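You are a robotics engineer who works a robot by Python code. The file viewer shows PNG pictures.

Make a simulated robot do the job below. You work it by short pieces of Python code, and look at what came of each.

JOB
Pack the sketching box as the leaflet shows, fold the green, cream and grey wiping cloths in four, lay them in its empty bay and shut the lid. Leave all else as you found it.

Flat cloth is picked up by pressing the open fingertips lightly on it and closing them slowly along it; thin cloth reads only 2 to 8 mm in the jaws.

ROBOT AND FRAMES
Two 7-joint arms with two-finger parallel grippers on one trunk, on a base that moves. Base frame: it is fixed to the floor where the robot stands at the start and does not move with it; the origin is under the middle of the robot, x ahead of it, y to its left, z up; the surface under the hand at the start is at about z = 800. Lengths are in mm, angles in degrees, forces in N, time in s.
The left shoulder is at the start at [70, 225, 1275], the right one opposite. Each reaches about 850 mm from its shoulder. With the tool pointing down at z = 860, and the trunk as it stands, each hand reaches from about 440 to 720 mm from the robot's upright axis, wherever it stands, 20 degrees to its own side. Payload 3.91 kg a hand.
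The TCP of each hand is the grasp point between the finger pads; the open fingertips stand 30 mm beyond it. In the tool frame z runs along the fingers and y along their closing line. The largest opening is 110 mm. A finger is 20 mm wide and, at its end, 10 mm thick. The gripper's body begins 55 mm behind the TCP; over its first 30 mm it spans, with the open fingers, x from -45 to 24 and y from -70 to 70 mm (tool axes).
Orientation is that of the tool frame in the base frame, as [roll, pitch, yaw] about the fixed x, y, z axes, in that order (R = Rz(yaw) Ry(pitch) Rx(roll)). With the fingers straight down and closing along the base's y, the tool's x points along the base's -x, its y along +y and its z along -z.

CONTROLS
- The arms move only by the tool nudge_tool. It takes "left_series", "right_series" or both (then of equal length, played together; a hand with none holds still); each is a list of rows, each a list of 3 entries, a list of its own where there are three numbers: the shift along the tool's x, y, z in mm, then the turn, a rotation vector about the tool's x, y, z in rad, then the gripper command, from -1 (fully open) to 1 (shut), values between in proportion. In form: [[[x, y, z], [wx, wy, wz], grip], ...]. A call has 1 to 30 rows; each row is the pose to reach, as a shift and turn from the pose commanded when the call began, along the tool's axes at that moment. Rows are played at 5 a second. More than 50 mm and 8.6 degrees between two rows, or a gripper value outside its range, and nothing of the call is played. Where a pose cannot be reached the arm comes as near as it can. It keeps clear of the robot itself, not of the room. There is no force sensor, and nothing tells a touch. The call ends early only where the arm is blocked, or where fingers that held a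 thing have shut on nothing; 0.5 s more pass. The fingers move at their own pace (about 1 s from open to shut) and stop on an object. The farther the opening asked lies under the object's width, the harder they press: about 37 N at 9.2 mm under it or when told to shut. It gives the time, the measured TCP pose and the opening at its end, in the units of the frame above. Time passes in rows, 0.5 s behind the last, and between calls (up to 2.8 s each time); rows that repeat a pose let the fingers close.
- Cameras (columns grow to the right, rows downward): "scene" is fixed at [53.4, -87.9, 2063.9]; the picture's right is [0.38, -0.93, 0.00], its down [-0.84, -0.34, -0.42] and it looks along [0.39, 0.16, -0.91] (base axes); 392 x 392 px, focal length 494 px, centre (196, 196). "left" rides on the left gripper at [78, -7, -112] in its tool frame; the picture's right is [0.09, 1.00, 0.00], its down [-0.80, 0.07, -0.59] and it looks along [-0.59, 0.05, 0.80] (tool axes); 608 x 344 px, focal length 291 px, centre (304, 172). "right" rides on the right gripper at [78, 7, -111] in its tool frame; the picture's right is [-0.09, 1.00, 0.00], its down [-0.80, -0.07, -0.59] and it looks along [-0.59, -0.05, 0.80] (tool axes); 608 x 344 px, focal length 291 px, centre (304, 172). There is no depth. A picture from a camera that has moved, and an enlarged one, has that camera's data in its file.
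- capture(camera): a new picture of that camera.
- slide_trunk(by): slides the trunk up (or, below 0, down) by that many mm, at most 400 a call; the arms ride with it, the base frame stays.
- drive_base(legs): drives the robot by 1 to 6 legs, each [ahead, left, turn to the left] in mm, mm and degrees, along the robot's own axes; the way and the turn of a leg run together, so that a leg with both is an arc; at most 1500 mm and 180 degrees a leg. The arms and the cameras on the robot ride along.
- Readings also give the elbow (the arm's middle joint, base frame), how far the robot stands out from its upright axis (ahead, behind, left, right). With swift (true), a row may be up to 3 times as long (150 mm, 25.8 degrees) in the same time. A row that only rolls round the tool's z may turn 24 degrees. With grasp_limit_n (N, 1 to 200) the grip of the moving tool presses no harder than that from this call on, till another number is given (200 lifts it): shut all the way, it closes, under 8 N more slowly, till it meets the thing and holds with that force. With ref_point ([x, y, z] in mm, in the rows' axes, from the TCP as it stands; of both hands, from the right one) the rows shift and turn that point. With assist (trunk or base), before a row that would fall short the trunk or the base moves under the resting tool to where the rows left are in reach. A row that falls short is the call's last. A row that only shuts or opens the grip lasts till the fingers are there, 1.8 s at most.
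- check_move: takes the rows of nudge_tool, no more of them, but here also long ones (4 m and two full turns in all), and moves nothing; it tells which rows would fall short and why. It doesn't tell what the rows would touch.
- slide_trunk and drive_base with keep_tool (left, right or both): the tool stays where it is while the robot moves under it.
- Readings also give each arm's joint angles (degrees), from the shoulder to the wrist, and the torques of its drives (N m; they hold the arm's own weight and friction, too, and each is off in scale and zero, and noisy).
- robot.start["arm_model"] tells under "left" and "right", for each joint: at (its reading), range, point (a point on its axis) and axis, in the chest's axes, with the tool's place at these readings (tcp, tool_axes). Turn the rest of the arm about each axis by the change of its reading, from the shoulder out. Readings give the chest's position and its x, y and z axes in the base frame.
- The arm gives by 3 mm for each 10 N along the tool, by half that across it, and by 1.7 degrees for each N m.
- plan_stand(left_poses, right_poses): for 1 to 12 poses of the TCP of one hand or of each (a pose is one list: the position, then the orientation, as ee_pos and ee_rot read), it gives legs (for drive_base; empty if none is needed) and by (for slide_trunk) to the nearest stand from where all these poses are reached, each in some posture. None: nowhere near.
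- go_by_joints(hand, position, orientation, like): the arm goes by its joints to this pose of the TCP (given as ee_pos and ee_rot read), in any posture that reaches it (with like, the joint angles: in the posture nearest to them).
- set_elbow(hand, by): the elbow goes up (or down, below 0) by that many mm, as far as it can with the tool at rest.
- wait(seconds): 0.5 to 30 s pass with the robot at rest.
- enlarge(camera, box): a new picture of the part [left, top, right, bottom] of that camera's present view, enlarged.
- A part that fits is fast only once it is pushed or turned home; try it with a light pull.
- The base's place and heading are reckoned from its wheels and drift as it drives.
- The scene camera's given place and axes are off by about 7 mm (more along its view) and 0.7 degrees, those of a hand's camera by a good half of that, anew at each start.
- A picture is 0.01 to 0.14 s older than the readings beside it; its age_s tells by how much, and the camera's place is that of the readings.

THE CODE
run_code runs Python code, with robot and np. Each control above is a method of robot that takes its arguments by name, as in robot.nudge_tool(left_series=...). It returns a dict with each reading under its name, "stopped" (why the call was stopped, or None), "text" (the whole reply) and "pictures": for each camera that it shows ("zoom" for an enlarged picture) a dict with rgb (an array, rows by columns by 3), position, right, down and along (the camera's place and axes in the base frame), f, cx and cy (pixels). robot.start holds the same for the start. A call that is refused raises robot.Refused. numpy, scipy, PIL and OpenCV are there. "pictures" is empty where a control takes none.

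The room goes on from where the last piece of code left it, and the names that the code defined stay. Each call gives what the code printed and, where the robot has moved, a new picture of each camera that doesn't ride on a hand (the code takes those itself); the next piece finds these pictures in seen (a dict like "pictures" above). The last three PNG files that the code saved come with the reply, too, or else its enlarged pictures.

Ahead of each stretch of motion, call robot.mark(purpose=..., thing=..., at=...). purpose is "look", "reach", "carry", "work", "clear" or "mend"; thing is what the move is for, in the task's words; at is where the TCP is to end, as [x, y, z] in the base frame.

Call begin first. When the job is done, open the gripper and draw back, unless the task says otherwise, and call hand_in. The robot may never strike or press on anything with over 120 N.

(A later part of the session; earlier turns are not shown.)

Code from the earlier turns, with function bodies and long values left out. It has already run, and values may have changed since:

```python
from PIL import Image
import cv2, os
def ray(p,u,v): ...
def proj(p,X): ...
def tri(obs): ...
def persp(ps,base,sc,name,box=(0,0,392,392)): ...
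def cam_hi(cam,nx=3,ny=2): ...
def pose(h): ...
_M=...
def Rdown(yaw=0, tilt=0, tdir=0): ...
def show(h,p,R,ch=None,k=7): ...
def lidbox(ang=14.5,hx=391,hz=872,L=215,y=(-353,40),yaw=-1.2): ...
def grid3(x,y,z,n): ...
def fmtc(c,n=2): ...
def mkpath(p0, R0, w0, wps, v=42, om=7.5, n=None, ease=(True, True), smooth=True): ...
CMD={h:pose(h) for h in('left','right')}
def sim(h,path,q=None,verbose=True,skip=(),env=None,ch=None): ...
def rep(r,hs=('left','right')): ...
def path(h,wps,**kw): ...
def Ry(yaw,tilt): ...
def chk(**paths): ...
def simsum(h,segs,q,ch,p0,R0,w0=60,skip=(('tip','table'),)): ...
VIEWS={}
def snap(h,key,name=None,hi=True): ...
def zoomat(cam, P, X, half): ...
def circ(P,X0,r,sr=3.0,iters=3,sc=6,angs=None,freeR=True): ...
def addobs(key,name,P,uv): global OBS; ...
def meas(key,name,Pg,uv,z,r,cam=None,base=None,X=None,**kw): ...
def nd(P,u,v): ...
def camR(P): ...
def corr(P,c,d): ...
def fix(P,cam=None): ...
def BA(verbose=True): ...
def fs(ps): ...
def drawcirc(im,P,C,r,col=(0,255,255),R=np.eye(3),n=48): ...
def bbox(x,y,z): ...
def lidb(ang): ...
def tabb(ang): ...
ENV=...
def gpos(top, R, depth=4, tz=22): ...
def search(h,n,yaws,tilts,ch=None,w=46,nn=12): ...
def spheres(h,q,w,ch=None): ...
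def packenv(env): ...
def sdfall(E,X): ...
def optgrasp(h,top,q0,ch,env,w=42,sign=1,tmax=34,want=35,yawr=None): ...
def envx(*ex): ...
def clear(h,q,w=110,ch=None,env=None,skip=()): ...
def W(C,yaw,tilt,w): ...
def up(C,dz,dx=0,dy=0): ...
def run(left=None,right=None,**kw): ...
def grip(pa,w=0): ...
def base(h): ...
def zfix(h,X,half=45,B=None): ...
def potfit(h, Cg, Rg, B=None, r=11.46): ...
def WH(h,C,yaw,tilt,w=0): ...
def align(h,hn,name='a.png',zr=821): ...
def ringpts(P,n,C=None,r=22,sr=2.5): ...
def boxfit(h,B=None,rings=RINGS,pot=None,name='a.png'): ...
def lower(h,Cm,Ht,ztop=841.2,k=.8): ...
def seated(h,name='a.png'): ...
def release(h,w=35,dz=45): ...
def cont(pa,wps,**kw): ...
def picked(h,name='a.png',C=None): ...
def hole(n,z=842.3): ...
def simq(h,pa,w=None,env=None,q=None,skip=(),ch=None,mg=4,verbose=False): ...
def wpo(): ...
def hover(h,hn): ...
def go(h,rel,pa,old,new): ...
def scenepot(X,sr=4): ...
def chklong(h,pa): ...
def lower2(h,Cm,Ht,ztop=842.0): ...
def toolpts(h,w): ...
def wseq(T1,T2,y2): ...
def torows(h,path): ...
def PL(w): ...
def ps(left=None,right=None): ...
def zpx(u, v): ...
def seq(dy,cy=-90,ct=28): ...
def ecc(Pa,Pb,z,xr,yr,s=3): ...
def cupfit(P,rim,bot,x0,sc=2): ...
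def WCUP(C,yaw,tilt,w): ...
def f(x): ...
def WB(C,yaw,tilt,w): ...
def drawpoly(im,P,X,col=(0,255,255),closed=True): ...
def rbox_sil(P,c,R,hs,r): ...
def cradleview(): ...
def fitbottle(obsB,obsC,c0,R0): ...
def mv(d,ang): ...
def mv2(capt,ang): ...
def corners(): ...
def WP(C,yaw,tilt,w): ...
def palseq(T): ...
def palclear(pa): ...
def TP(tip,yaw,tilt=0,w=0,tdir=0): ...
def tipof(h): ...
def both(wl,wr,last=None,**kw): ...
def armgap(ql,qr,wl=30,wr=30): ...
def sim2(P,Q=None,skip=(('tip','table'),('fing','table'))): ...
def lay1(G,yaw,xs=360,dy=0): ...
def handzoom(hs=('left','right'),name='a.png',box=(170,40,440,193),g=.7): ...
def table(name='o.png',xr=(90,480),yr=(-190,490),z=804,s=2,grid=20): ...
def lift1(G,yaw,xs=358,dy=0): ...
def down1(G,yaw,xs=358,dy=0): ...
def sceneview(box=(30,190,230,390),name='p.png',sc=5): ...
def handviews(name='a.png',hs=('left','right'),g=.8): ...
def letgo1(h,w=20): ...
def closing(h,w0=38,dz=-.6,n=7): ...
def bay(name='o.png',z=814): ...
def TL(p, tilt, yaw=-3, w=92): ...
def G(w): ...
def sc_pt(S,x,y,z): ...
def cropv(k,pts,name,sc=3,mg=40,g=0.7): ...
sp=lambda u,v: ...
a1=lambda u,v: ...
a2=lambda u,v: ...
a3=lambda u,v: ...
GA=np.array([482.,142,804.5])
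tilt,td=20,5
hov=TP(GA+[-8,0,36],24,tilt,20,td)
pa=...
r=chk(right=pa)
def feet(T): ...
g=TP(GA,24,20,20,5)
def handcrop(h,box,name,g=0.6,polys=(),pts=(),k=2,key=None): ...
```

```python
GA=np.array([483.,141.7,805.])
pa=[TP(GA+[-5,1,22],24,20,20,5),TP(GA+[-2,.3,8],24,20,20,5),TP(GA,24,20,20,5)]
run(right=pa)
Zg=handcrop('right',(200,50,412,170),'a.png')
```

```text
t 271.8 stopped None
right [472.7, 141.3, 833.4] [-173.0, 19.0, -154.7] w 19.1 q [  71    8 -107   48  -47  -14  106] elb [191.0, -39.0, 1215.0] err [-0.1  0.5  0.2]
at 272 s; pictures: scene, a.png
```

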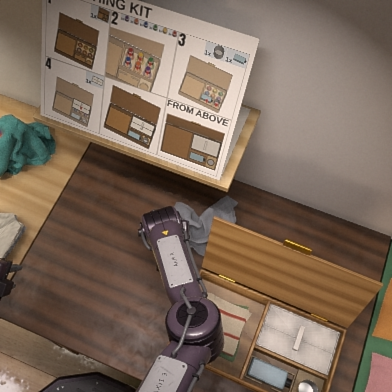

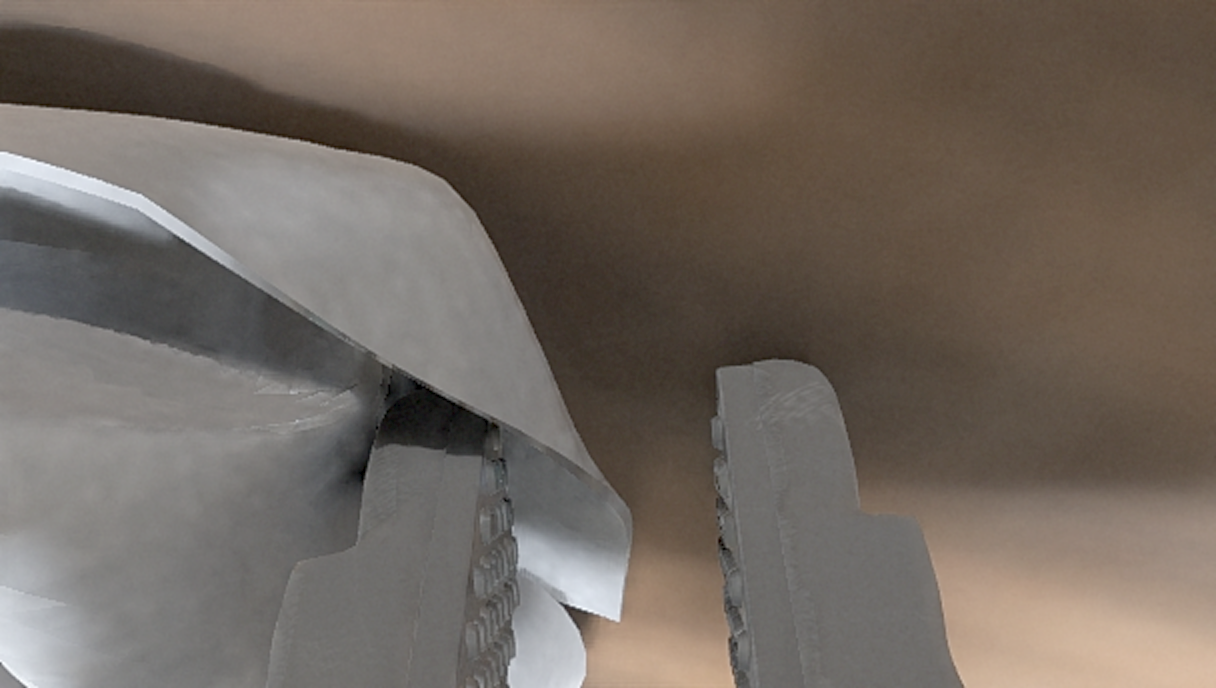

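```python
run(right=[(CMD['right'][0]+[0,0,-.5],CMD['right'][1],0)],grasp_limit_n=30)
Zg=handcrop('right',(200,50,412,170),'a.png')
for name,wp in {
 'x':[TP([476,152,835],24,20,0,5),TP([440,185,900],30,24,0,5),TP([380,225,990],42,32,0,15),TP([340,240,1070],55,42,0,30),TP([325,240,1135],65,50,0,40)],
 'y':[TP([476,152,835],24,20,0,5),TP([440,185,900],30,24,0,10),TP([380,225,990],45,32,0,35),TP([340,240,1070],60,42,0,55),TP([325,240,1135],70,50,0,65)]}.items():
    pa=path('right',wp,v=32);print(name);simq('right',pa,skip=(('tip','table'),('fing','table'),('tip','grey'),('fing','grey')),verbose=True);chk(right=pa)
```

```text
t 273.0 stopped None
right [473.1, 141.2, 833.5] [-173.0, 18.8, -154.7] w 1.7 q [  71    8 -107   48  -47  -14  106] elb [191.0, -38.0, 1215.0] err [0.3 0.4 0.8]
x
0 [470 146 848] q [  72    9 -106   50  -48  -14  107] e0 elb [ 193  -40 1222] w5-shelf:44 body-lid:45 w5-lid:54
1 [461 156 875] q [  75   11 -105   58  -51  -17  110] e0 elb [ 196  -52 1236] w5-shelf:43 body-lid:56 w5-leaf:61
2 [447 169 899] q [  77   13 -104   65  -54  -21  112] e0 elb [ 198  -62 1249] w5-shelf:56 w6-shelf:68 body-lid:70
3 [432 181 921] q [  79   15 -103   72  -56  -24  115] e0 elb [ 199  -69 1260] w5-shelf:72 w6-shelf:80 body-lid:83
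4 [416 192 944] q [  81   16 -103   80  -58  -26  117] e0 elb [ 199  -78 1271] body-shelf:79 w5-shelf:91 body-lid:97
5 [400 203 967] q [  83   18 -102   86  -59  -29  119] e0 elb [ 199  -85 1281] body-shelf:83 body-leaf:101 body-lid:114
6 [382 213 989] q [  85   19 -101   93  -61  -31  120] e0 elb [ 199  -91 1291] body-shelf:88 body-leaf:108 roll-shelf:127
7 [ 366  220 1013] q [  87   20 -100   99  -63  -32  121] e0 elb [ 198  -97 1302] body-shelf:92 body-leaf:110 roll-shelf:142
8 [ 350  225 1039] q [  89   24 -100  106  -62  -34  120] e0 elb [ 193 -113 1313] body-shelf:101 body-leaf:118 fing-shelf:153
9 [ 335  228 1064] q [ 91  27 -99 112 -60 -34 118] e0 elb [ 187 -130 1323] body-shelf:117 body-leaf:132 fing-shelf:153
10 [ 323  230 1092] q [ 93  31 -97 118 -58 -34 114] e0 elb [ 178 -148 1332] body-shelf:132 body-leaf:147 tip-shelf:151
11 [ 314  229 1121] q [ 95  36 -96 123 -54 -33 109] e0 elb [ 165 -170 1340] body-shelf:148 tip-shelf:151 body-leaf:157
12 [ 309  227 1143] q [ 96  40 -94 126 -51 -31 104] e0 elb [ 153 -187 1344] tip-shelf:153 body-shelf:161 body-leaf:164
13 [ 307  225 1154] q [ 97  42 -94 127 -50 -30 102] e0 elb [ 146 -196 1346] tip-shelf:155 body-shelf:166 fing-shelf:167
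right 14 rows q [ 97  42 -94 127 -50 -30 102] elb [ 146. -196. 1346.] err0.0 lim17@13 j4 | w5-shelf:43@1 body-lid:45@0 w5-lid:54@0 body-grey:57@0 w5-leaf:61@1 fore-shelf:64@0 w6-shelf:66@1
['every row is in reach']
y
0 [470 146 848] q [  72    9 -106   50  -48  -14  107] e0 elb [ 193  -40 1222] w5-shelf:45 body-lid:45 w5-lid:53
1 [461 156 874] q [  75   12 -105   58  -51  -17  110] e0 elb [ 196  -53 1236] w5-shelf:43 body-lid:55 w5-leaf:61
2 [448 168 898] q [  77   14 -104   66  -53  -20  112] e0 elb [ 197  -66 1248] w5-shelf:56 body-lid:67 w6-shelf:67
3 [433 180 920] q [  79   16 -103   73  -55  -23  114] e0 elb [ 197  -77 1259] w5-shelf:72 w6-shelf:78 body-lid:80
4 [417 190 944] q [  81   19 -102   81  -55  -24  114] e0 elb [ 196  -92 1269] body-shelf:79 w5-shelf:90 body-lid:91
5 [401 200 966] q [  83   22 -102   88  -54  -24  113] e0 elb [ 192 -108 1279] body-shelf:78 body-leaf:97 body-lid:104
6 [384 209 989] q [  84   25 -101   95  -53  -24  112] e0 elb [ 188 -122 1288] body-shelf:83 body-leaf:102 body-lid:118
7 [ 368  216 1013] q [  86   29 -100  101  -52  -24  110] e0 elb [ 182 -138 1297] body-shelf:86 body-leaf:105 roll-shelf:130
8 [ 353  219 1039] q [ 87  33 -99 107 -49 -22 106] e0 elb [ 172 -159 1304] body-shelf:88 body-leaf:106 body-lid:142
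9 [ 339  222 1065] q [ 89  37 -97 112 -47 -19 102] e0 elb [ 161 -178 1311] body-shelf:97 body-leaf:113 fing-shelf:149
10 [ 329  224 1092] q [ 90  42 -96 116 -44 -15  98] e0 elb [ 148 -196 1317] body-shelf:107 body-leaf:122 fing-shelf:149
11 [ 321  223 1121] q [ 91  46 -94 118 -42 -10  94] e0 elb [ 135 -212 1322] body-shelf:117 body-leaf:129 tip-shelf:150
12 [ 317  221 1143] q [ 92  48 -92 120 -40  -6  91] e0 elb [ 124 -223 1326] body-shelf:127 body-leaf:133 tip-shelf:152
13 [ 315  219 1154] q [ 92  50 -91 120 -40  -3  90] e0 elb [ 119 -228 1327] body-shelf:130 body-leaf:134 tip-shelf:154
right 14 rows q [ 92  50 -91 120 -40  -3  90] elb [ 119. -228. 1327.] err0.0 lim24@13 j4 | w5-shelf:43@1 body-lid:45@0 w5-lid:53@0 body-grey:57@0 w5-leaf:61@1 fore-shelf:64@0 w6-shelf:65@1
['every row is in reach']
at 273 s; pictures: scene, a.png
```

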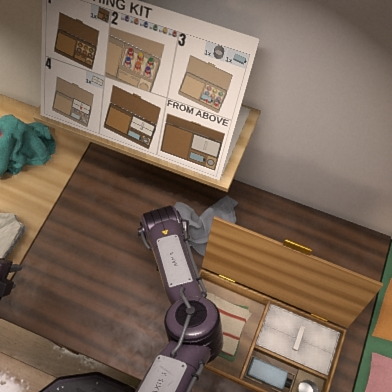

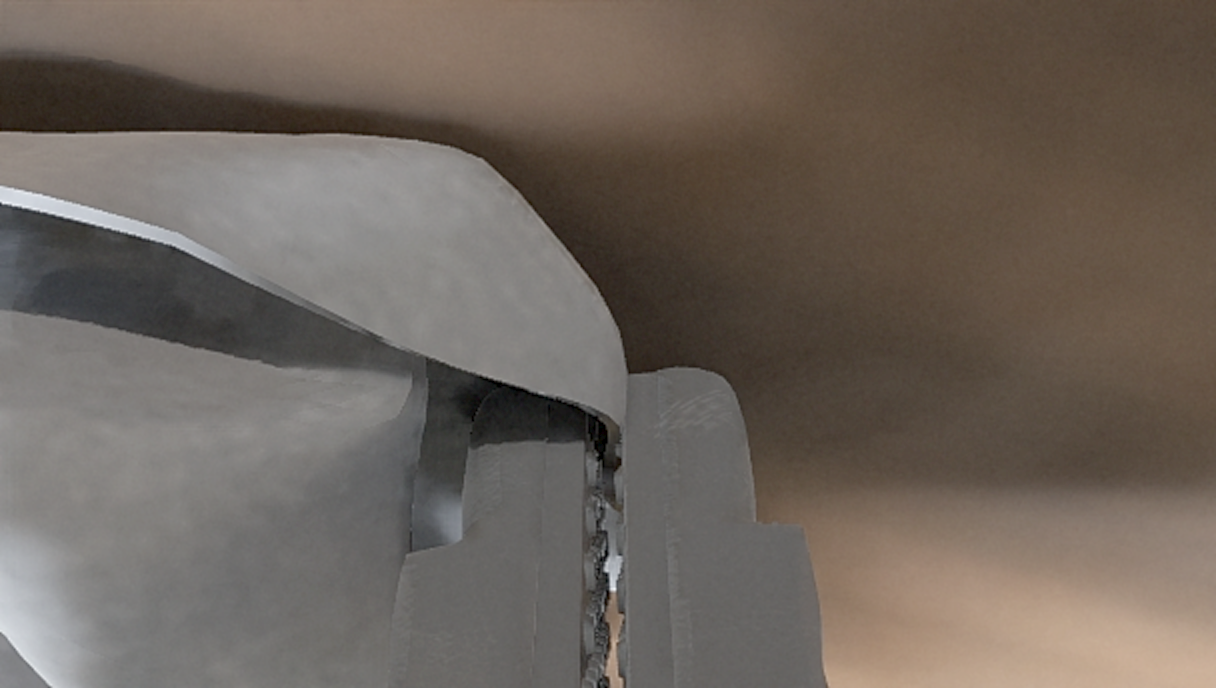

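```python
wr=[TP([476,152,835],24,20,0,5),TP([440,185,900],30,24,0,10),TP([385,222,990],42,32,0,30),TP([348,238,1070],55,42,0,45),TP([335,240,1135],62,50,0,52)]
for tip,yaw,tilt,td in (([195,385,915],-35,62,-35),([190,350,915],-25,62,-25),([215,410,915],-45,60,-45)):
    PC=both([TP(tip,yaw,tilt,45,td)],wr,v=32,om=7.5)
    Q=sim2(PC,skip=(('tip','table'),('fing','table'),('tip','grey'),('fing','grey')));r=chk(**PC)
    p,R,w=PC['left'][-1];cam=p+R@[78,-7,-112]
    for X in ([335,240,800],[335,240,900],[335,240,1050],[335,320,900],[335,160,900]):
        d=R.T@(np.array(X)-cam);rt=np.array([.09,1,0]);dn_=np.array([-.8,.07,-.59]);al=np.array([-.59,.05,.8]);print('   ',X,(304+291*d@rt/(d@al)).round(),(172+291*d@dn_/(d@al)).round(),end='')
    print()
```

```text
left 14 rows q [-34 -19  37 123 -75 -21  -3] elb [-237.  350. 1070.] err0.0 lim4@2 j2 | cam-shirts:60@13 tip-shirts:76@0 body-shirts:86@13 fing-shirts:87@0 roll-shirts:100@13 cam-table:100@13 w6-shirts:127@13
right 14 rows q [ 93  47 -92 123 -42 -17  98] elb [ 129. -218. 1332.] err0.0 lim21@13 j4 | w5-shelf:43@1 body-lid:45@0 w5-lid:53@0 body-grey:57@0 w5-leaf:60@1 fore-shelf:64@0 w6-shelf:66@1
  gap 210 ('body', 'body', 7)
['every row is in reach']
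    [335, 240, 800] 271.0 29.0    [335, 240, 900] 266.0 116.0    [335, 240, 1050] 259.0 235.0    [335, 320, 900] 325.0 119.0    [335, 160, 900] 220.0 114.0
left 14 rows q [-51 -19  16 129 -46 -18 -11] elb [-300.  344. 1122.] err0.1 lim4@3 j2 | tip-shirts:78@0 fing-shirts:88@0 cam-shirts:89@9 body-shirts:103@13 cam-table:107@13 roll-shirts:128@12 body-table:129@7
right 14 rows q [ 93  47 -92 123 -42 -17  98] elb [ 129. -218. 1332.] err0.0 lim21@13 j4 | w5-shelf:43@1 body-lid:45@0 w5-lid:53@0 body-grey:57@0 w5-leaf:60@1 fore-shelf:64@0 w6-shelf:66@1
  gap 196 ('body', 'body', 8)
['every row is in reach']
    [335, 240, 800] 270.0 22.0    [335, 240, 900] 265.0 116.0    [335, 240, 1050] 257.0 241.0    [335, 320, 900] 332.0 120.0    [335, 160, 900] 208.0 112.0
left 14 rows q [-26  -1  35 117 -80 -17   7] elb [-210.  445. 1042.] err0.1 lim4@3 j5 | cam-shirts:50@13 tip-shirts:75@0 fing-shirts:86@0 body-shirts:87@13 roll-shirts:95@13 cam-table:99@13 w6-shirts:128@13
right 14 rows q [ 93  47 -92 123 -42 -17  98] elb [ 129. -218. 1332.] err0.0 lim21@13 j4 | w5-shelf:43@1 body-lid:45@0 w5-lid:53@0 body-grey:57@0 w5-leaf:60@1 fore-shelf:64@0 w6-shelf:66@1
  gap 209 ('body', 'body', 6)
['every row is in reach']
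    [335, 240, 800] 274.0 38.0    [335, 240, 900] 269.0 123.0    [335, 240, 1050] 261.0 240.0    [335, 320, 900] 319.0 124.0    [335, 160, 900] 232.0 122.0
at 273 s; pictures: scene
```

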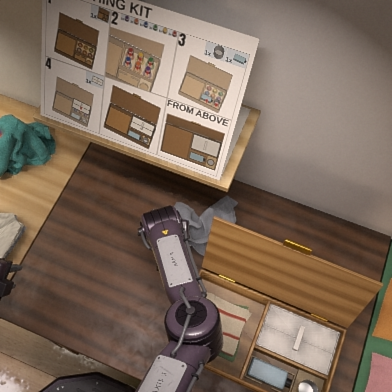

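```python
wr=[TP([476,152,835],24,20,0,5),TP([445,195,900],30,24,0,10),TP([398,250,990],42,32,0,30),TP([372,285,1070],55,42,0,45),TP([362,295,1135],62,50,0,52)]
for tip,yaw,tilt,td in (([225,385,925],-28,60,-28),([235,390,925],-32,55,-32),([230,375,930],-22,60,-22)):
    PC=both([TP(tip,yaw,tilt,70,td)],wr,v=32,om=7.5)
    Q=sim2(PC,skip=(('tip','table'),('fing','table'),('tip','grey'),('fing','grey')));r=chk(**PC)
    p,R,w=PC['left'][-1];cam=p+R@[78,-7,-112]
    for X in ([362,295,800],[362,295,900],[362,295,1050]):
        d=R.T@(np.array(X)-cam);print('   ',X,(304+291*d@rt/(d@al)).round(),(172+291*d@dn_/(d@al)).round(),end='')
    print()
```

```text
left 14 rows q [-35 -19  29 127 -62 -26  -2] elb [-243.  348. 1074.] err0.1 lim4@2 j2 | cam-shirts:74@13 tip-shirts:77@0 fing-shirts:87@0 body-shirts:99@13 cam-table:112@13 roll-shirts:118@13 body-table:136@5
right 14 rows q [ 93  35 -91 113 -43 -18  99] elb [ 168. -166. 1332.] err0.0 lim29@4 j5 | w5-shelf:43@1 body-lid:45@0 w5-lid:53@0 body-grey:57@0 w5-leaf:60@1 fore-shelf:64@0 w6-shelf:65@1
  gap 180 ('body', 'body', 9)
['every row is in reach']
    [362, 295, 800] 292.0 17.0    [362, 295, 900] 285.0 113.0    [362, 295, 1050] 276.0 245.0
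left 14 rows q [-26 -19  34 125 -73 -36   4] elb [-203.  349. 1053.] err0.1 lim4@2 j2 | tip-shirts:76@0 cam-shirts:78@13 fing-shirts:87@0 body-shirts:105@13 roll-shirts:125@13 cam-table:126@13 body-table:140@3
right 14 rows q [ 93  35 -91 113 -43 -18  99] elb [ 168. -166. 1332.] err0.0 lim29@4 j5 | w5-shelf:43@1 body-lid:45@0 w5-lid:53@0 body-grey:57@0 w5-leaf:60@1 fore-shelf:64@0 w6-shelf:65@1
  gap 173 ('body', 'body', 9)
['every row is in reach']
    [362, 295, 800] 293.0 33.0    [362, 295, 900] 286.0 125.0    [362, 295, 1050] 276.0 262.0
left 14 rows q [-42 -19  19 130 -46 -27  -5] elb [-269.  345. 1093.] err0.1 lim4@5 j2 | tip-shirts:77@0 fing-shirts:88@0 cam-shirts:90@11 body-shirts:107@0 cam-table:117@13 roll-shirts:132@13 body-table:137@5
right 14 rows q [ 93  35 -91 113 -43 -18  99] elb [ 168. -166. 1332.] err0.0 lim29@4 j5 | w5-shelf:43@1 body-lid:45@0 w5-lid:53@0 body-grey:57@0 w5-leaf:60@1 fore-shelf:64@0 w6-shelf:65@1
  gap 168 ('body', 'body', 9)
['every row is in reach']
    [362, 295, 800] 283.0 6.0    [362, 295, 900] 276.0 106.0    [362, 295, 1050] 267.0 243.0
at 273 s; pictures: scene
```

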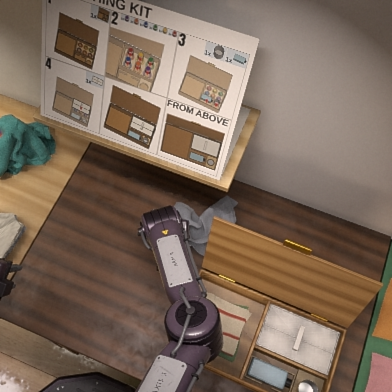

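```python
PC=both([TP([228,388,925],-26,59,70,-26)],wr,v=30,om=7.5)
r=chk(**PC);assert 'every row' in r['text']
robot.mark(purpose='work',thing='grey wiping cloth',at=[348,277,1154])
run(**PC)
snap('left','g2l','l.png');snap('right','g2r','r.png');sceneview((40,150,220,330),'p.png',sc=5)
```

```text
['every row is in reach']
t 277.8 stopped None
left [204.6, 398.3, 940.1] [179.9, 59.1, 154.1] w 70.6 q [-41  -9  21 128 -50 -24   3] elb [-272.0, 391.0, 1082.0] err [-0.3 -1.  -0.4]
right [347.5, 276.4, 1154.9] [-168.6, 48.9, -112.9] w 1.7 q [ 94  34 -92 113 -43 -18 101] elb [169.0, -167.0, 1337.0] err [-0.4 -0.5  0.6]
at 283 s; pictures: scene, l.png, r.png, p.png
```

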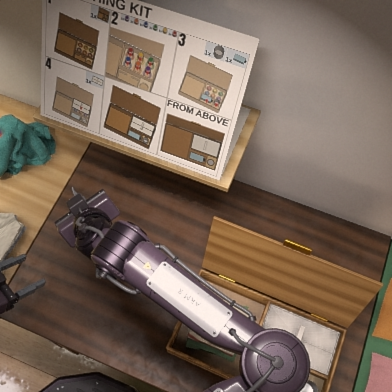

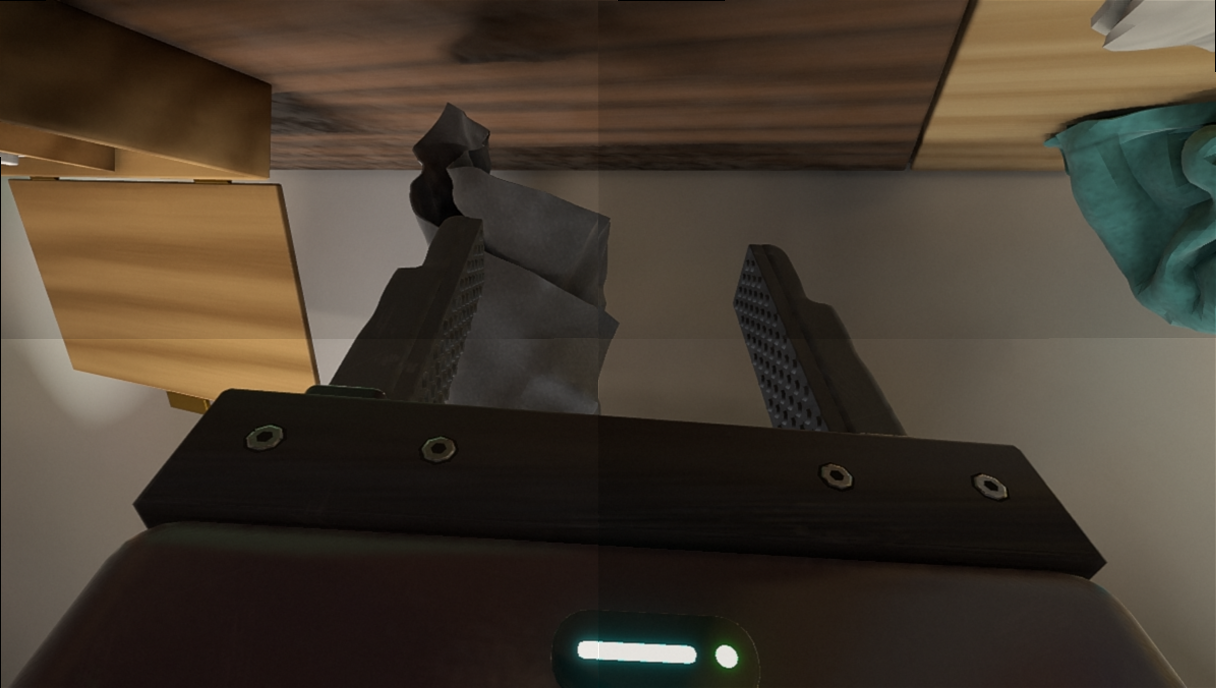

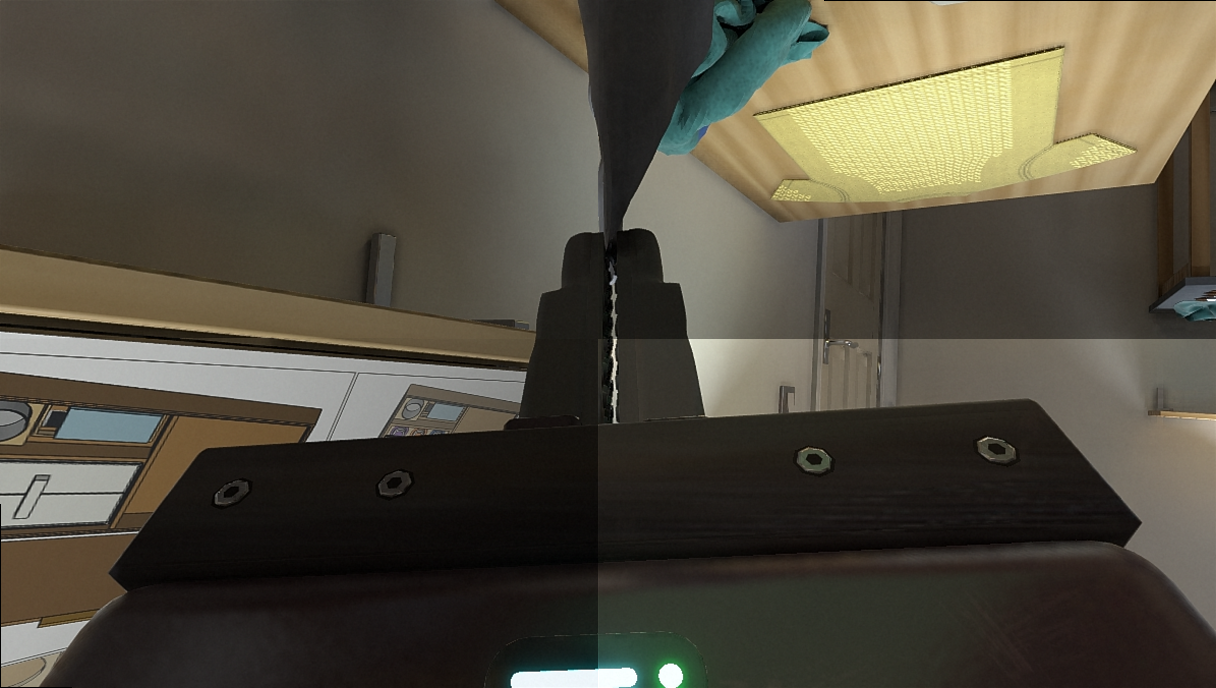

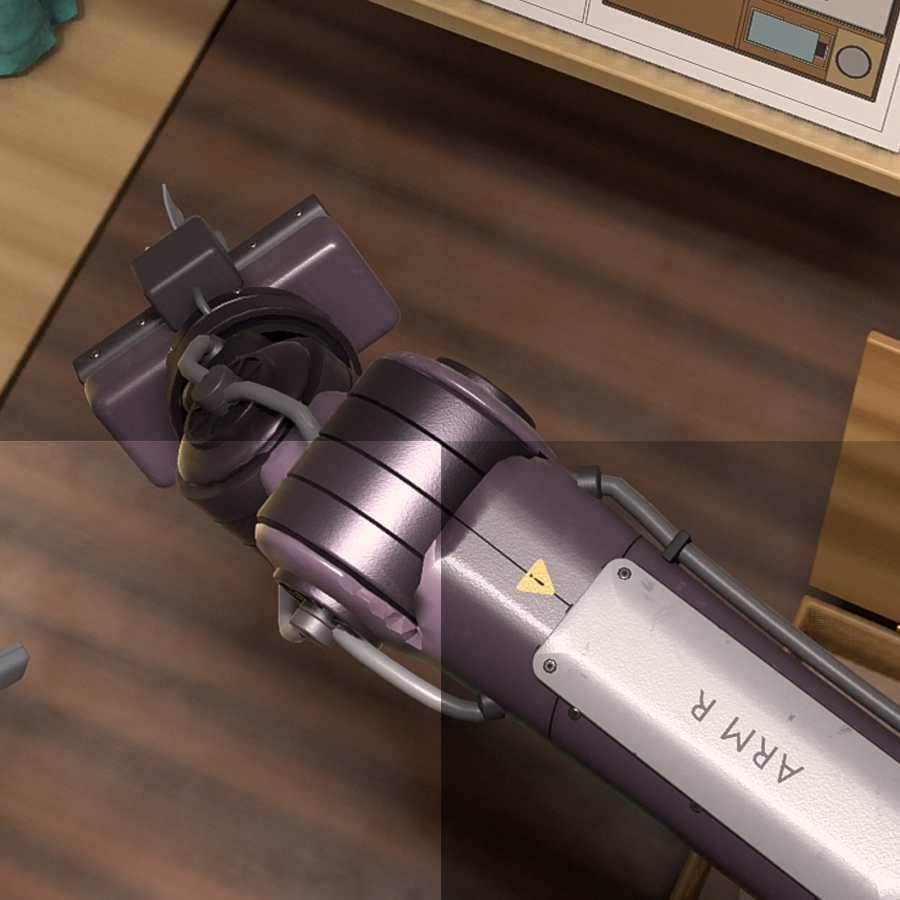

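```python
def upview(h,boxes,name,g=0.5,rot=True,sc=6,box=None):
    P=persp(cam_hi(h,4,4),None,None,None,None) if False else None
Za=handcrop('left',(170,35,347,135),'a.png',g=0.5);Zb=handcrop('left',(170,120,347,220),'b.png',g=0.5)
im=np.vstack([Za['rgb'][:int(688*.85)],Zb['rgb']])[::-1,::-1][:, 150:1100];Image.fromarray(np.ascontiguousarray(im)).save('c.png')
import os;os.remove('a.png');os.remove('b.png')
```

```text
at 283 s; pictures: c.png
```

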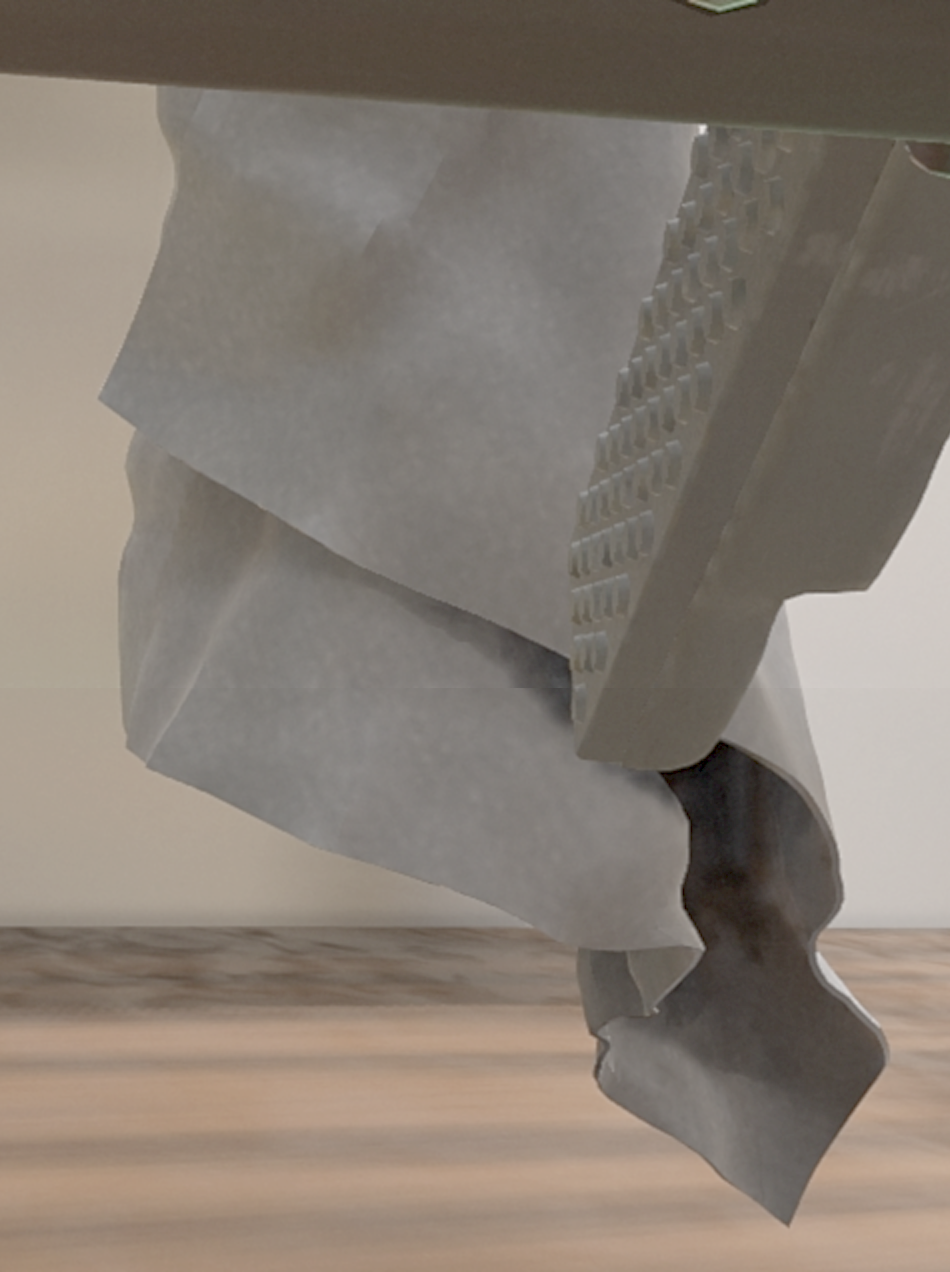

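```python
L_=fix(VIEWS['g2l']);Atip=tipof('right');print(Atip,L_['position'].round())
for n,uv in dict(B=(619,323),Bedge_up=(598,400),Bedge_dn=(487,252),fold=(610,218),D=(448,169),C=(449,102)).items():
    o,d=ray(L_,*uv);print(n,d.round(3),[ (t,(o+d*t).round().astype(int).tolist(),int(np.linalg.norm(o+d*t-Atip))) for t in (240,270,300,330,360)])
snap('left','g3l');print(np.abs(VIEWS['g3l']['rgb'].astype(int)-VIEWS['g2l']['rgb'])[100:400,400:640].mean())
ov=np.hstack([VIEWS['g2l']['rgb'][80:420,390:660],VIEWS['g3l']['rgb'][80:420,390:660]]);Image.fromarray(cv2.resize((255*(ov/255.)**.6).astype(np.uint8),None,fx=2,fy=2)).save('a.png')
```

```text
[ 361.58570639  294.50689611 1135.56781987] [ 77. 449. 931.]
B [ 0.929 -0.364  0.062] [(240, [300, 362, 946], 210), (270, [328, 351, 948], 198), (300, [356, 340, 950], 191), (330, [384, 329, 952], 188), (360, [412, 318, 954], 190)]
Bedge_up [ 0.904 -0.381  0.195] [(240, [294, 358, 978], 182), (270, [321, 346, 984], 165), (300, [349, 335, 990], 151), (330, [376, 323, 996], 143), (360, [403, 312, 1001], 141)]
Bedge_dn [ 0.823 -0.567 -0.039] [(240, [275, 313, 922], 231), (270, [299, 296, 921], 223), (300, [324, 279, 920], 219), (330, [349, 262, 918], 219), (360, [373, 245, 917], 224)]
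fold [ 0.914 -0.39  -0.113] [(240, [297, 355, 904], 247), (270, [324, 344, 901], 242), (300, [351, 332, 897], 241), (330, [379, 320, 894], 243), (360, [406, 309, 891], 249)]
D [ 0.771 -0.615 -0.163] [(240, [262, 301, 892], 262), (270, [286, 283, 887], 259), (300, [309, 264, 882], 260), (330, [332, 246, 878], 264), (360, [355, 228, 873], 271)]
C [ 0.752 -0.605 -0.26 ] [(240, [258, 304, 869], 286), (270, [281, 286, 861], 286), (300, [303, 267, 853], 289), (330, [326, 249, 846], 295), (360, [348, 231, 838], 304)]
6.989259259259259
at 283 s; pictures: a.png
```

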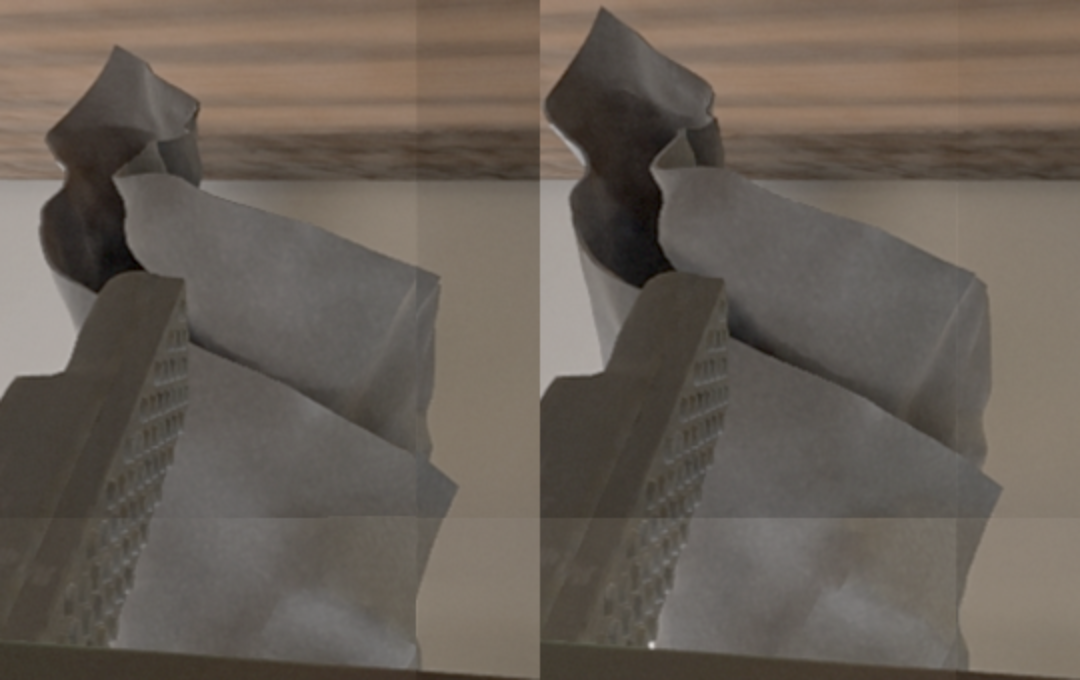

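```python
print(ENV['shirts'],_M['left']['lim'])
ENV.pop('grey',None)
Bq=np.array([325,352,948.])
for hd,tilt in ((-60,55),(-75,55),(-90,50),(-75,40),(-100,45)):
    ax=Rdown(hd,tilt,hd)[:,2];pre=TP(Bq-80*ax,hd,tilt,50,hd);g=TP(Bq+18*ax,hd,tilt,50,hd)
    pa=path('left',[TP([255,430,965],(hd-26)/2,tilt,60,(hd-26)/2),pre],v=35)
    print('---',hd,tilt);simq('left',pa+mkpath(*pre,[g]));chk(left=pa+mkpath(*pre,[g]));show('left',g[0].round(),g[1],k=4)
```

```text
(array([235., 655., 825.]), array([135., 145.,  25.]), array([[1., 0., 0.],
       [0., 1., 0.],
       [0., 0., 1.]])) [[ -66.  170.]
 [ -23.  147.]
 [-147.  147.]
 [   2.  144.]
 [ -84.   84.]
 [-115.  115.]
 [-172.  172.]]
--- -60 55
left 11 rows q [  1  26   1 101 -70 -16  25] elb [ -68.  570. 1050.] err0.1 lim4@6 j5 | cam-shirts:78@0 tip-shirts:101@0 fing-shirts:102@0 body-shirts:107@0 roll-shirts:124@0 tip-table:124@0 cam-table:124@0
['every row is in reach']
left [320. 361. 955.] 20
  q [  2  14  11  99 -81 -25  19] elb [ -62  515 1029] w5 [ 215  564 1078]
  q [  2  37  -8 103 -61  -9  30] elb [ -65  613 1076] w5 [ 214  557 1098]
  q [  82   65 -124  108   -1    8   66] elb [  48  701 1288] w5 [ 205  542 1110]
  q [ 99 -10 147  99  83 -27 114] elb [ 204  395 1348] w5 [ 246  552 1114]
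--- -75 55
left 12 rows q [ 14  38 -14  91 -72   0  21] elb [ -15.  617. 1090.] err0.0 lim4@3 j5 | cam-shirts:77@0 tip-shirts:102@0 fing-shirts:102@0 body-shirts:107@0 roll-shirts:123@0 tip-table:124@0 cam-table:124@0
['every row is in reach']
left [322. 361. 955.] 15
  q [ 13  29  -4  89 -82  -9  17] elb [ -16  580 1065] w5 [ 268  577 1098]
  q [ 16  42 -19  92 -68   3  24] elb [ -14  631 1103] w5 [ 265  568 1110]
  q [ 35  59 -56  97 -43  17  38] elb [  12  687 1187] w5 [ 256  555 1119]
  q [  97   54 -143  100    6   24   67] elb [  93  674 1324] w5 [ 241  551 1113]
--- -90 50
left 15 rows q [ 38  47 -44  83 -71  14  19] elb [  50.  646. 1155.] err0.1 lim4@8 j5 | cam-shirts:77@0 body-shelf:98@11 fing-shirts:102@0 tip-shirts:102@1 body-shirts:105@0 w6-shelf:109@13 body-leaf:116@10
['every row is in reach']
left [325. 361. 956.] 16
  q [ 30  37 -25  80 -84   2  13] elb [  43  612 1115] w5 [ 324  562 1128]
  q [ 36  45 -41  83 -74  12  18] elb [  48  641 1148] w5 [ 320  553 1137]
  q [  73   56 -100   90  -36   32   39] elb [  81  676 1262] w5 [ 300  535 1143]
  q [ 98  -5 147  80  84   2 110] elb [ 207  421 1344] w5 [ 322  565 1125]
--- -75 40
left 13 rows q [ 26  44 -30  96 -72  -8  35] elb [  20.  639. 1126.] err0.0 lim4@7 j5 | cam-shirts:80@0 tip-shirts:100@1 fing-shirts:102@0 body-shirts:107@0 body-shelf:121@10 tip-table:121@0 roll-shirts:125@0
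['every row is in reach']
left [323. 359. 957.] 22
  q [  13  -16    9   98   61 -115 -139] elb [  -8  356 1041] w5 [ 264  408 1111]
  q [ 28  46 -33  97 -70  -6  36] elb [  22  647 1136] w5 [ 282  530 1155]
  q [  94   56 -126  103  -22   15   63] elb [  90  676 1319] w5 [ 265  511 1164]
  q [-66 144  17 104   9  16  82] elb [ 139  610 1400] w5 [ 260  514 1160]
--- -100 45
left 16 rows q [ 57  47 -69  80 -69  23  17] elb [  92.  645. 1205.] err0.1 lim4@7 j5 | body-shelf:73@11 w6-shelf:76@13 cam-shirts:78@0 body-leaf:89@11 w6-leaf:92@13 roll-shelf:101@12 tip-shirts:102@1
['every row is in reach']
left [326. 360. 956.] 17
  q [ 43  40 -44  75 -84   9   9] elb [  82  619 1154] w5 [ 355  537 1151]
  q [ 47  43 -51  77 -80  13  11] elb [  85  629 1169] w5 [ 353  532 1154]
  q [ 76  50 -99  84 -49  34  28] elb [ 107  655 1263] w5 [ 333  514 1160]
  q [ 99  -7 147  76  82  11 108] elb [ 206  413 1348] w5 [ 346  549 1139]
at 283 s; pictures: scene
```

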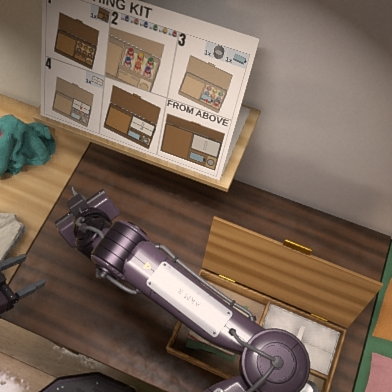

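```python
Zl1=handcrop('left',(200,100,377,200),'a.png',g=0.5);snap('left','g3l')
hd,tilt=-75,52
ax=Rdown(hd,tilt,hd)[:,2];pre=TP(Bq-80*ax,hd,tilt,50,hd)
pa=path('left',[TP([258,418,965],-50,tilt+3,60,-50),pre],v=35)
r=chk(left=pa);assert 'every row' in r['text']
robot.mark(purpose='reach',thing='grey wiping cloth',at=[322,361,955])
run(left=pa);snap('left','g4l','l.png')
```

```text
['every row is in reach']
t 285.9 stopped None
left [301.9, 434.7, 1015.3] [-179.8, 52.0, 105.2] w 49.5 q [ 11  53  -7 101 -76  10  29] elb [-39.0, 671.0, 1142.0] err [-0.7 -1.  -0.4]
at 286 s; pictures: scene, a.png, l.png
```

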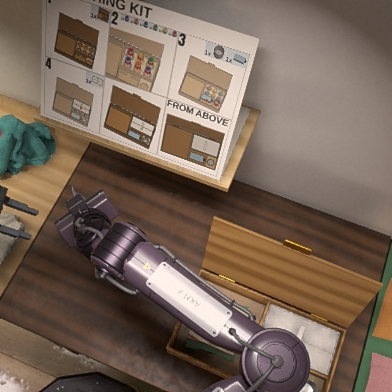

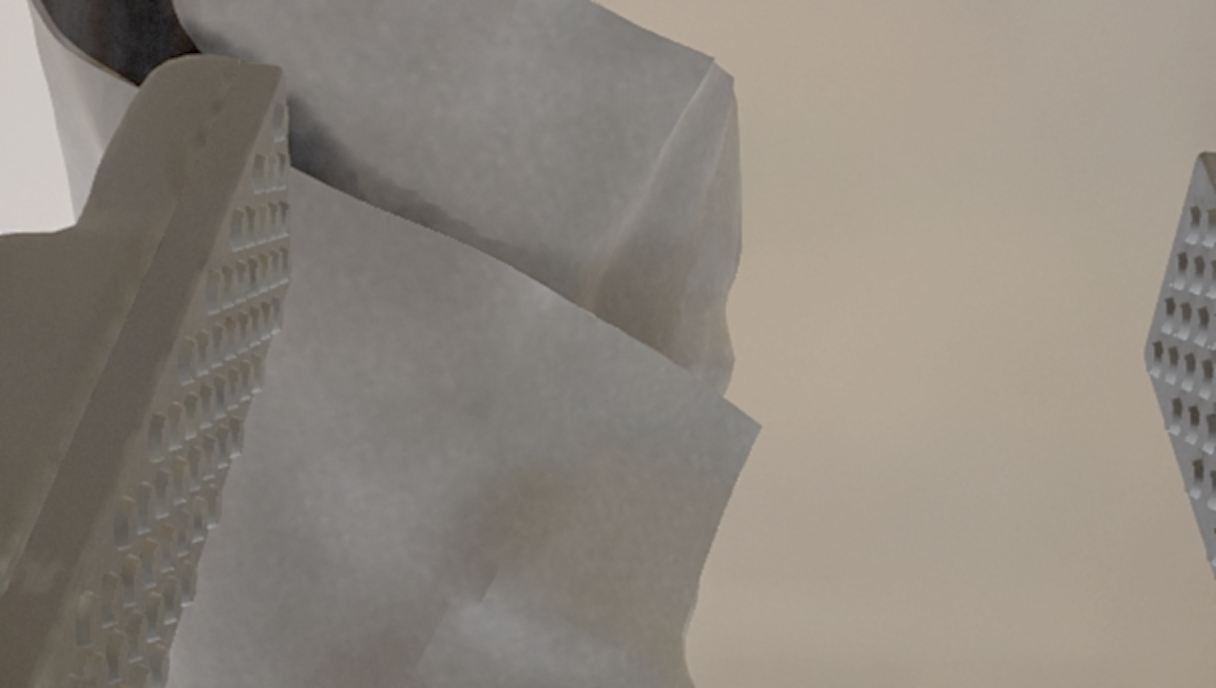

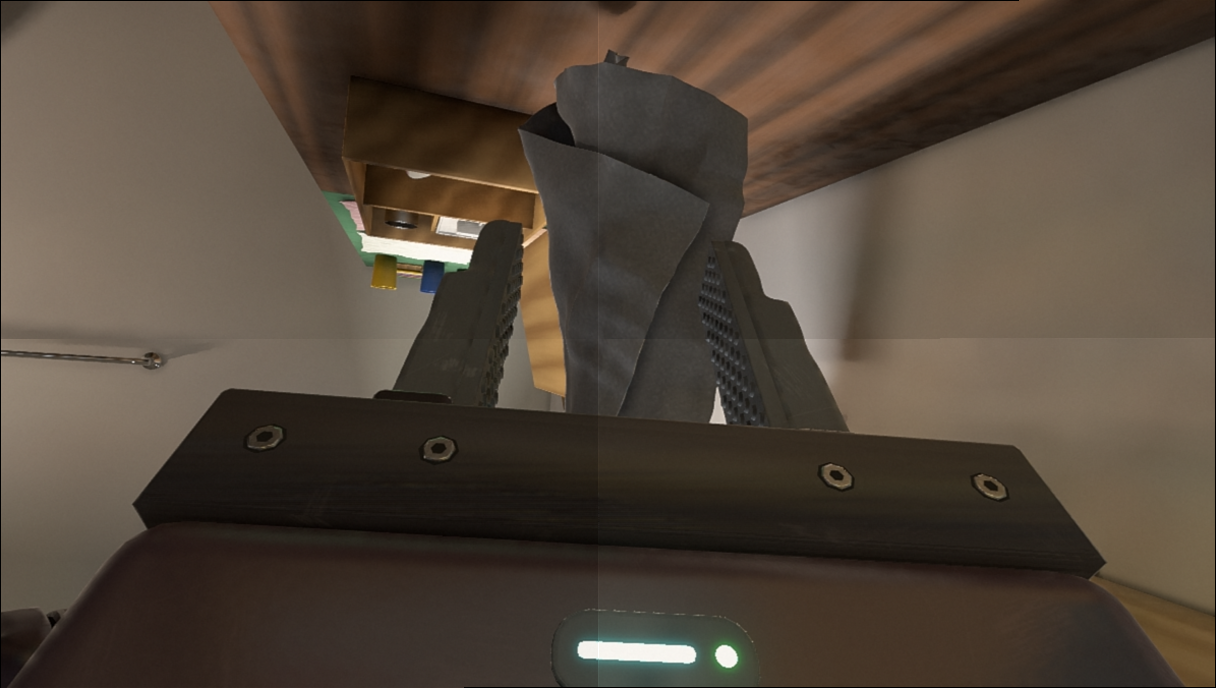

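```python
Zl2=handcrop('left',(220,20,432,140),'a.png',g=0.5)
L4=fix(VIEWS['g4l']);L3=fix(VIEWS['g3l'])
B,e=tri([(Zl1,761,427),(L4,708,205)]);print('B',B.round(1),np.round(e,1),np.linalg.norm(B-Atip))
def match(P1,pts1,P2,curve):
    c=np.array(curve,float);t=np.linspace(0,len(c)-1,400);cc=np.stack([np.interp(t,np.arange(len(c)),c[:,i]) for i in range(2)],1);out=[]
    for u,v in pts1:
        best=min((tri([(P1,u,v),(P2,a,b)]) for a,b in cc[::3]),key=lambda r:r[1][0]);out.append(best[0]);print('  ',(u,v),best[0].round(1),round(best[1][0],1))
    return np.array(out)
print('AB');match(Zl1,[(730,490),(700,570),(686,640)],L4,[(708,205),(700,230),(680,262),(660,300),(645,345),(630,390),(618,415)])
print('BC');match(Zl1,[(680,368),(595,313),(510,265),(400,215),(292,167)],L4,[(708,205),(680,188),(640,168),(600,153),(560,142),(520,130)])
print('second layer bottom');match(Zl1,[(733,77),(713,58),(600,3)],L4,[(748,120),(715,95),(675,77),(630,68),(600,64),(560,72)])
print('second layer side');match(Zl1,[(738,150),(741,250),(732,350)],L4,[(748,120),(745,180),(738,235),(725,300),(716,400)])
```

```text
B [375.8 333.5 951.9] [0.2 0.2] 188.3256338503208
AB
   (730, 490) [374.7 329.6 962.2] 0.1
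   (700, 570) [368.4 328.2 974.9] 0.0
   (686, 640) [363.  329.1 985.2] 0.1
BC
   (680, 368) [363.2 324.2 943.1] 0.0
   (595, 313) [343.6 318.4 935.4] 0.0
   (510, 265) [379.1 284.3 929.2] 0.0
   (400, 215) [325.2 295.4 923.8] 0.0
   (292, 167) [314.1 284.4 918.6] 0.0
second layer bottom
   (733, 77) [369.9 326.2 897.4] 0.0
   (713, 58) [357.8 327.7 896.1] 0.0
   (600, 3) [342.5 315.9 890.7] 0.0
second layer side
   (738, 150) [404.4 313.7 906. ] 0.1
   (741, 250) [403.3 316.4 923.2] 0.0
   (732, 350) [402.8 316.6 940.5] 0.2
at 286 s; pictures: a.png
```

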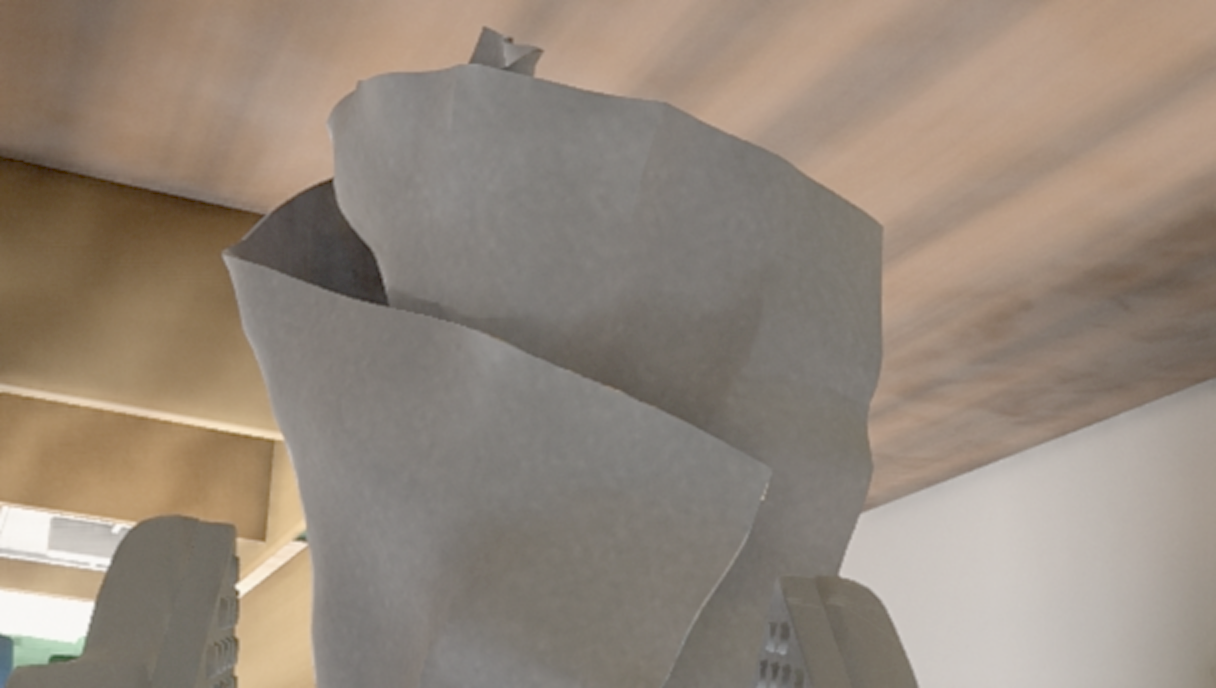

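```python
print(ENV['shelf'],ENV['leaf'])
for apex,yaw,tilt,td in (([300,300,1135],137,50,127),([310,300,1135],137,48,105),([320,300,1135],137,45,90),([290,290,1135],137,50,127)):
    pa=path('right',[TP(apex,yaw,tilt,0,td)],v=25,om=6)
    print('---',apex,yaw,tilt,td);simq('right',pa);chk(right=pa)
    R=pa[-1][1];print('   tool x',R[:,0].round(2),'y',R[:,1].round(2),np.degrees(np.arctan2(R[1,1],R[0,1])).round(),'now',CMD['right'][1][:,1].round(2),np.degrees(np.arctan2(CMD['right'][1][1,1],CMD['right'][1][0,1])).round())
```

```text
(array([ 595.,  239., 1153.]), array([105., 231.,  15.]), array([[1., 0., 0.],
       [0., 1., 0.],
       [0., 0., 1.]])) (array([ 602.5,  250. , 1325. ]), array([ 97.5, 220. , 175. ]), array([[1., 0., 0.],
       [0., 1., 0.],
       [0., 0., 1.]]))
--- [300, 300, 1135] 137 50 127
right 14 rows q [ 104   18 -108   78  -45   59   35] elb [ 195.  -87. 1382.] err0.0 lim31@0 j4 | w6-leaf:49@13 cam-shelf:55@13 cam-leaf:70@13 w5-leaf:73@13 body-leaf:73@13 roll-leaf:77@13 body-shelf:79@12
['every row is in reach']
   tool x [ 0.52 -0.4  -0.75] y [-0.72 -0.68 -0.13] -137.0 now [-0.84  0.52 -0.13] 148.0
--- [310, 300, 1135] 137 48 105
right 13 rows q [ 101   30 -102   95  -39   36   35] elb [ 176. -145. 1368.] err0.0 lim31@0 j4 | cam-shelf:72@12 cam-leaf:87@12 body-shelf:96@7 body-leaf:99@12 w6-leaf:100@12 roll-leaf:115@12 w5-leaf:116@12
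['every row is in reach']
   tool x [ 0.66 -0.41 -0.63] y [-0.73 -0.56 -0.39] -142.0 now [-0.84  0.52 -0.13] 148.0
--- [320, 300, 1135] 137 45 90
right 13 rows q [ 103   33 -101  102  -38   21   35] elb [ 168. -157. 1373.] err0.1 lim31@0 j4 | cam-shelf:89@12 cam-leaf:99@12 body-shelf:103@5 body-leaf:112@7 tip-shelf:119@0 fing-shelf:126@0 w6-leaf:134@12
['every row is in reach']
   tool x [ 0.73 -0.48 -0.48] y [-0.68 -0.52 -0.52] -143.0 now [-0.84  0.52 -0.13] 148.0
--- [290, 290, 1135] 137 50 127
right 14 rows q [ 104   21 -107   82  -46   57   35] elb [ 191. -101. 1381.] err0.0 lim31@0 j4 | w6-leaf:59@13 cam-shelf:65@13 cam-leaf:80@13 w5-leaf:81@13 body-leaf:83@13 roll-leaf:87@13 body-shelf:87@13
['every row is in reach']
   tool x [ 0.52 -0.4  -0.75] y [-0.72 -0.68 -0.13] -137.0 now [-0.84  0.52 -0.13] 148.0
at 286 s; pictures: scene
```

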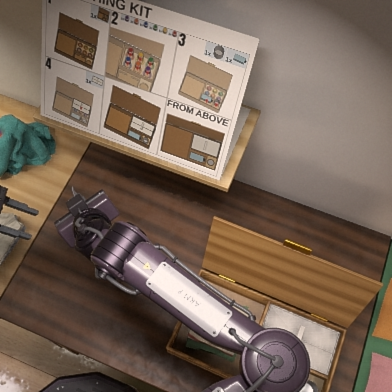

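```python
pa=path('right',[TP([305,295,1135],137,50,0,127)],v=25,om=5.5)
simq('right',pa);r=chk(right=pa);assert 'every row' in r['text']
robot.mark(purpose='work',thing='grey wiping cloth',at=pa[-1][0].round().tolist())
run(right=pa);snap('left','g5l','l.png');sceneview((40,170,220,350),'p.png',sc=5)
```

```text
right 16 rows q [ 104   18 -109   77  -45   60   34] elb [ 195.  -87. 1383.] err0.0 lim31@0 j4 | w6-leaf:44@15 cam-shelf:50@15 cam-leaf:65@15 body-leaf:68@15 w5-leaf:69@15 roll-leaf:72@15 body-shelf:75@15
['every row is in reach']
t 290.1 stopped None
right [317.3, 276.9, 1154.4] [-168.7, 48.8, -38.1] w 1.7 q [ 104   19 -107   78  -47   58   34] elb [193.0, -93.0, 1381.0] err [-1.5  0.3  0.1]
at 291 s; pictures: scene, l.png, p.png
```

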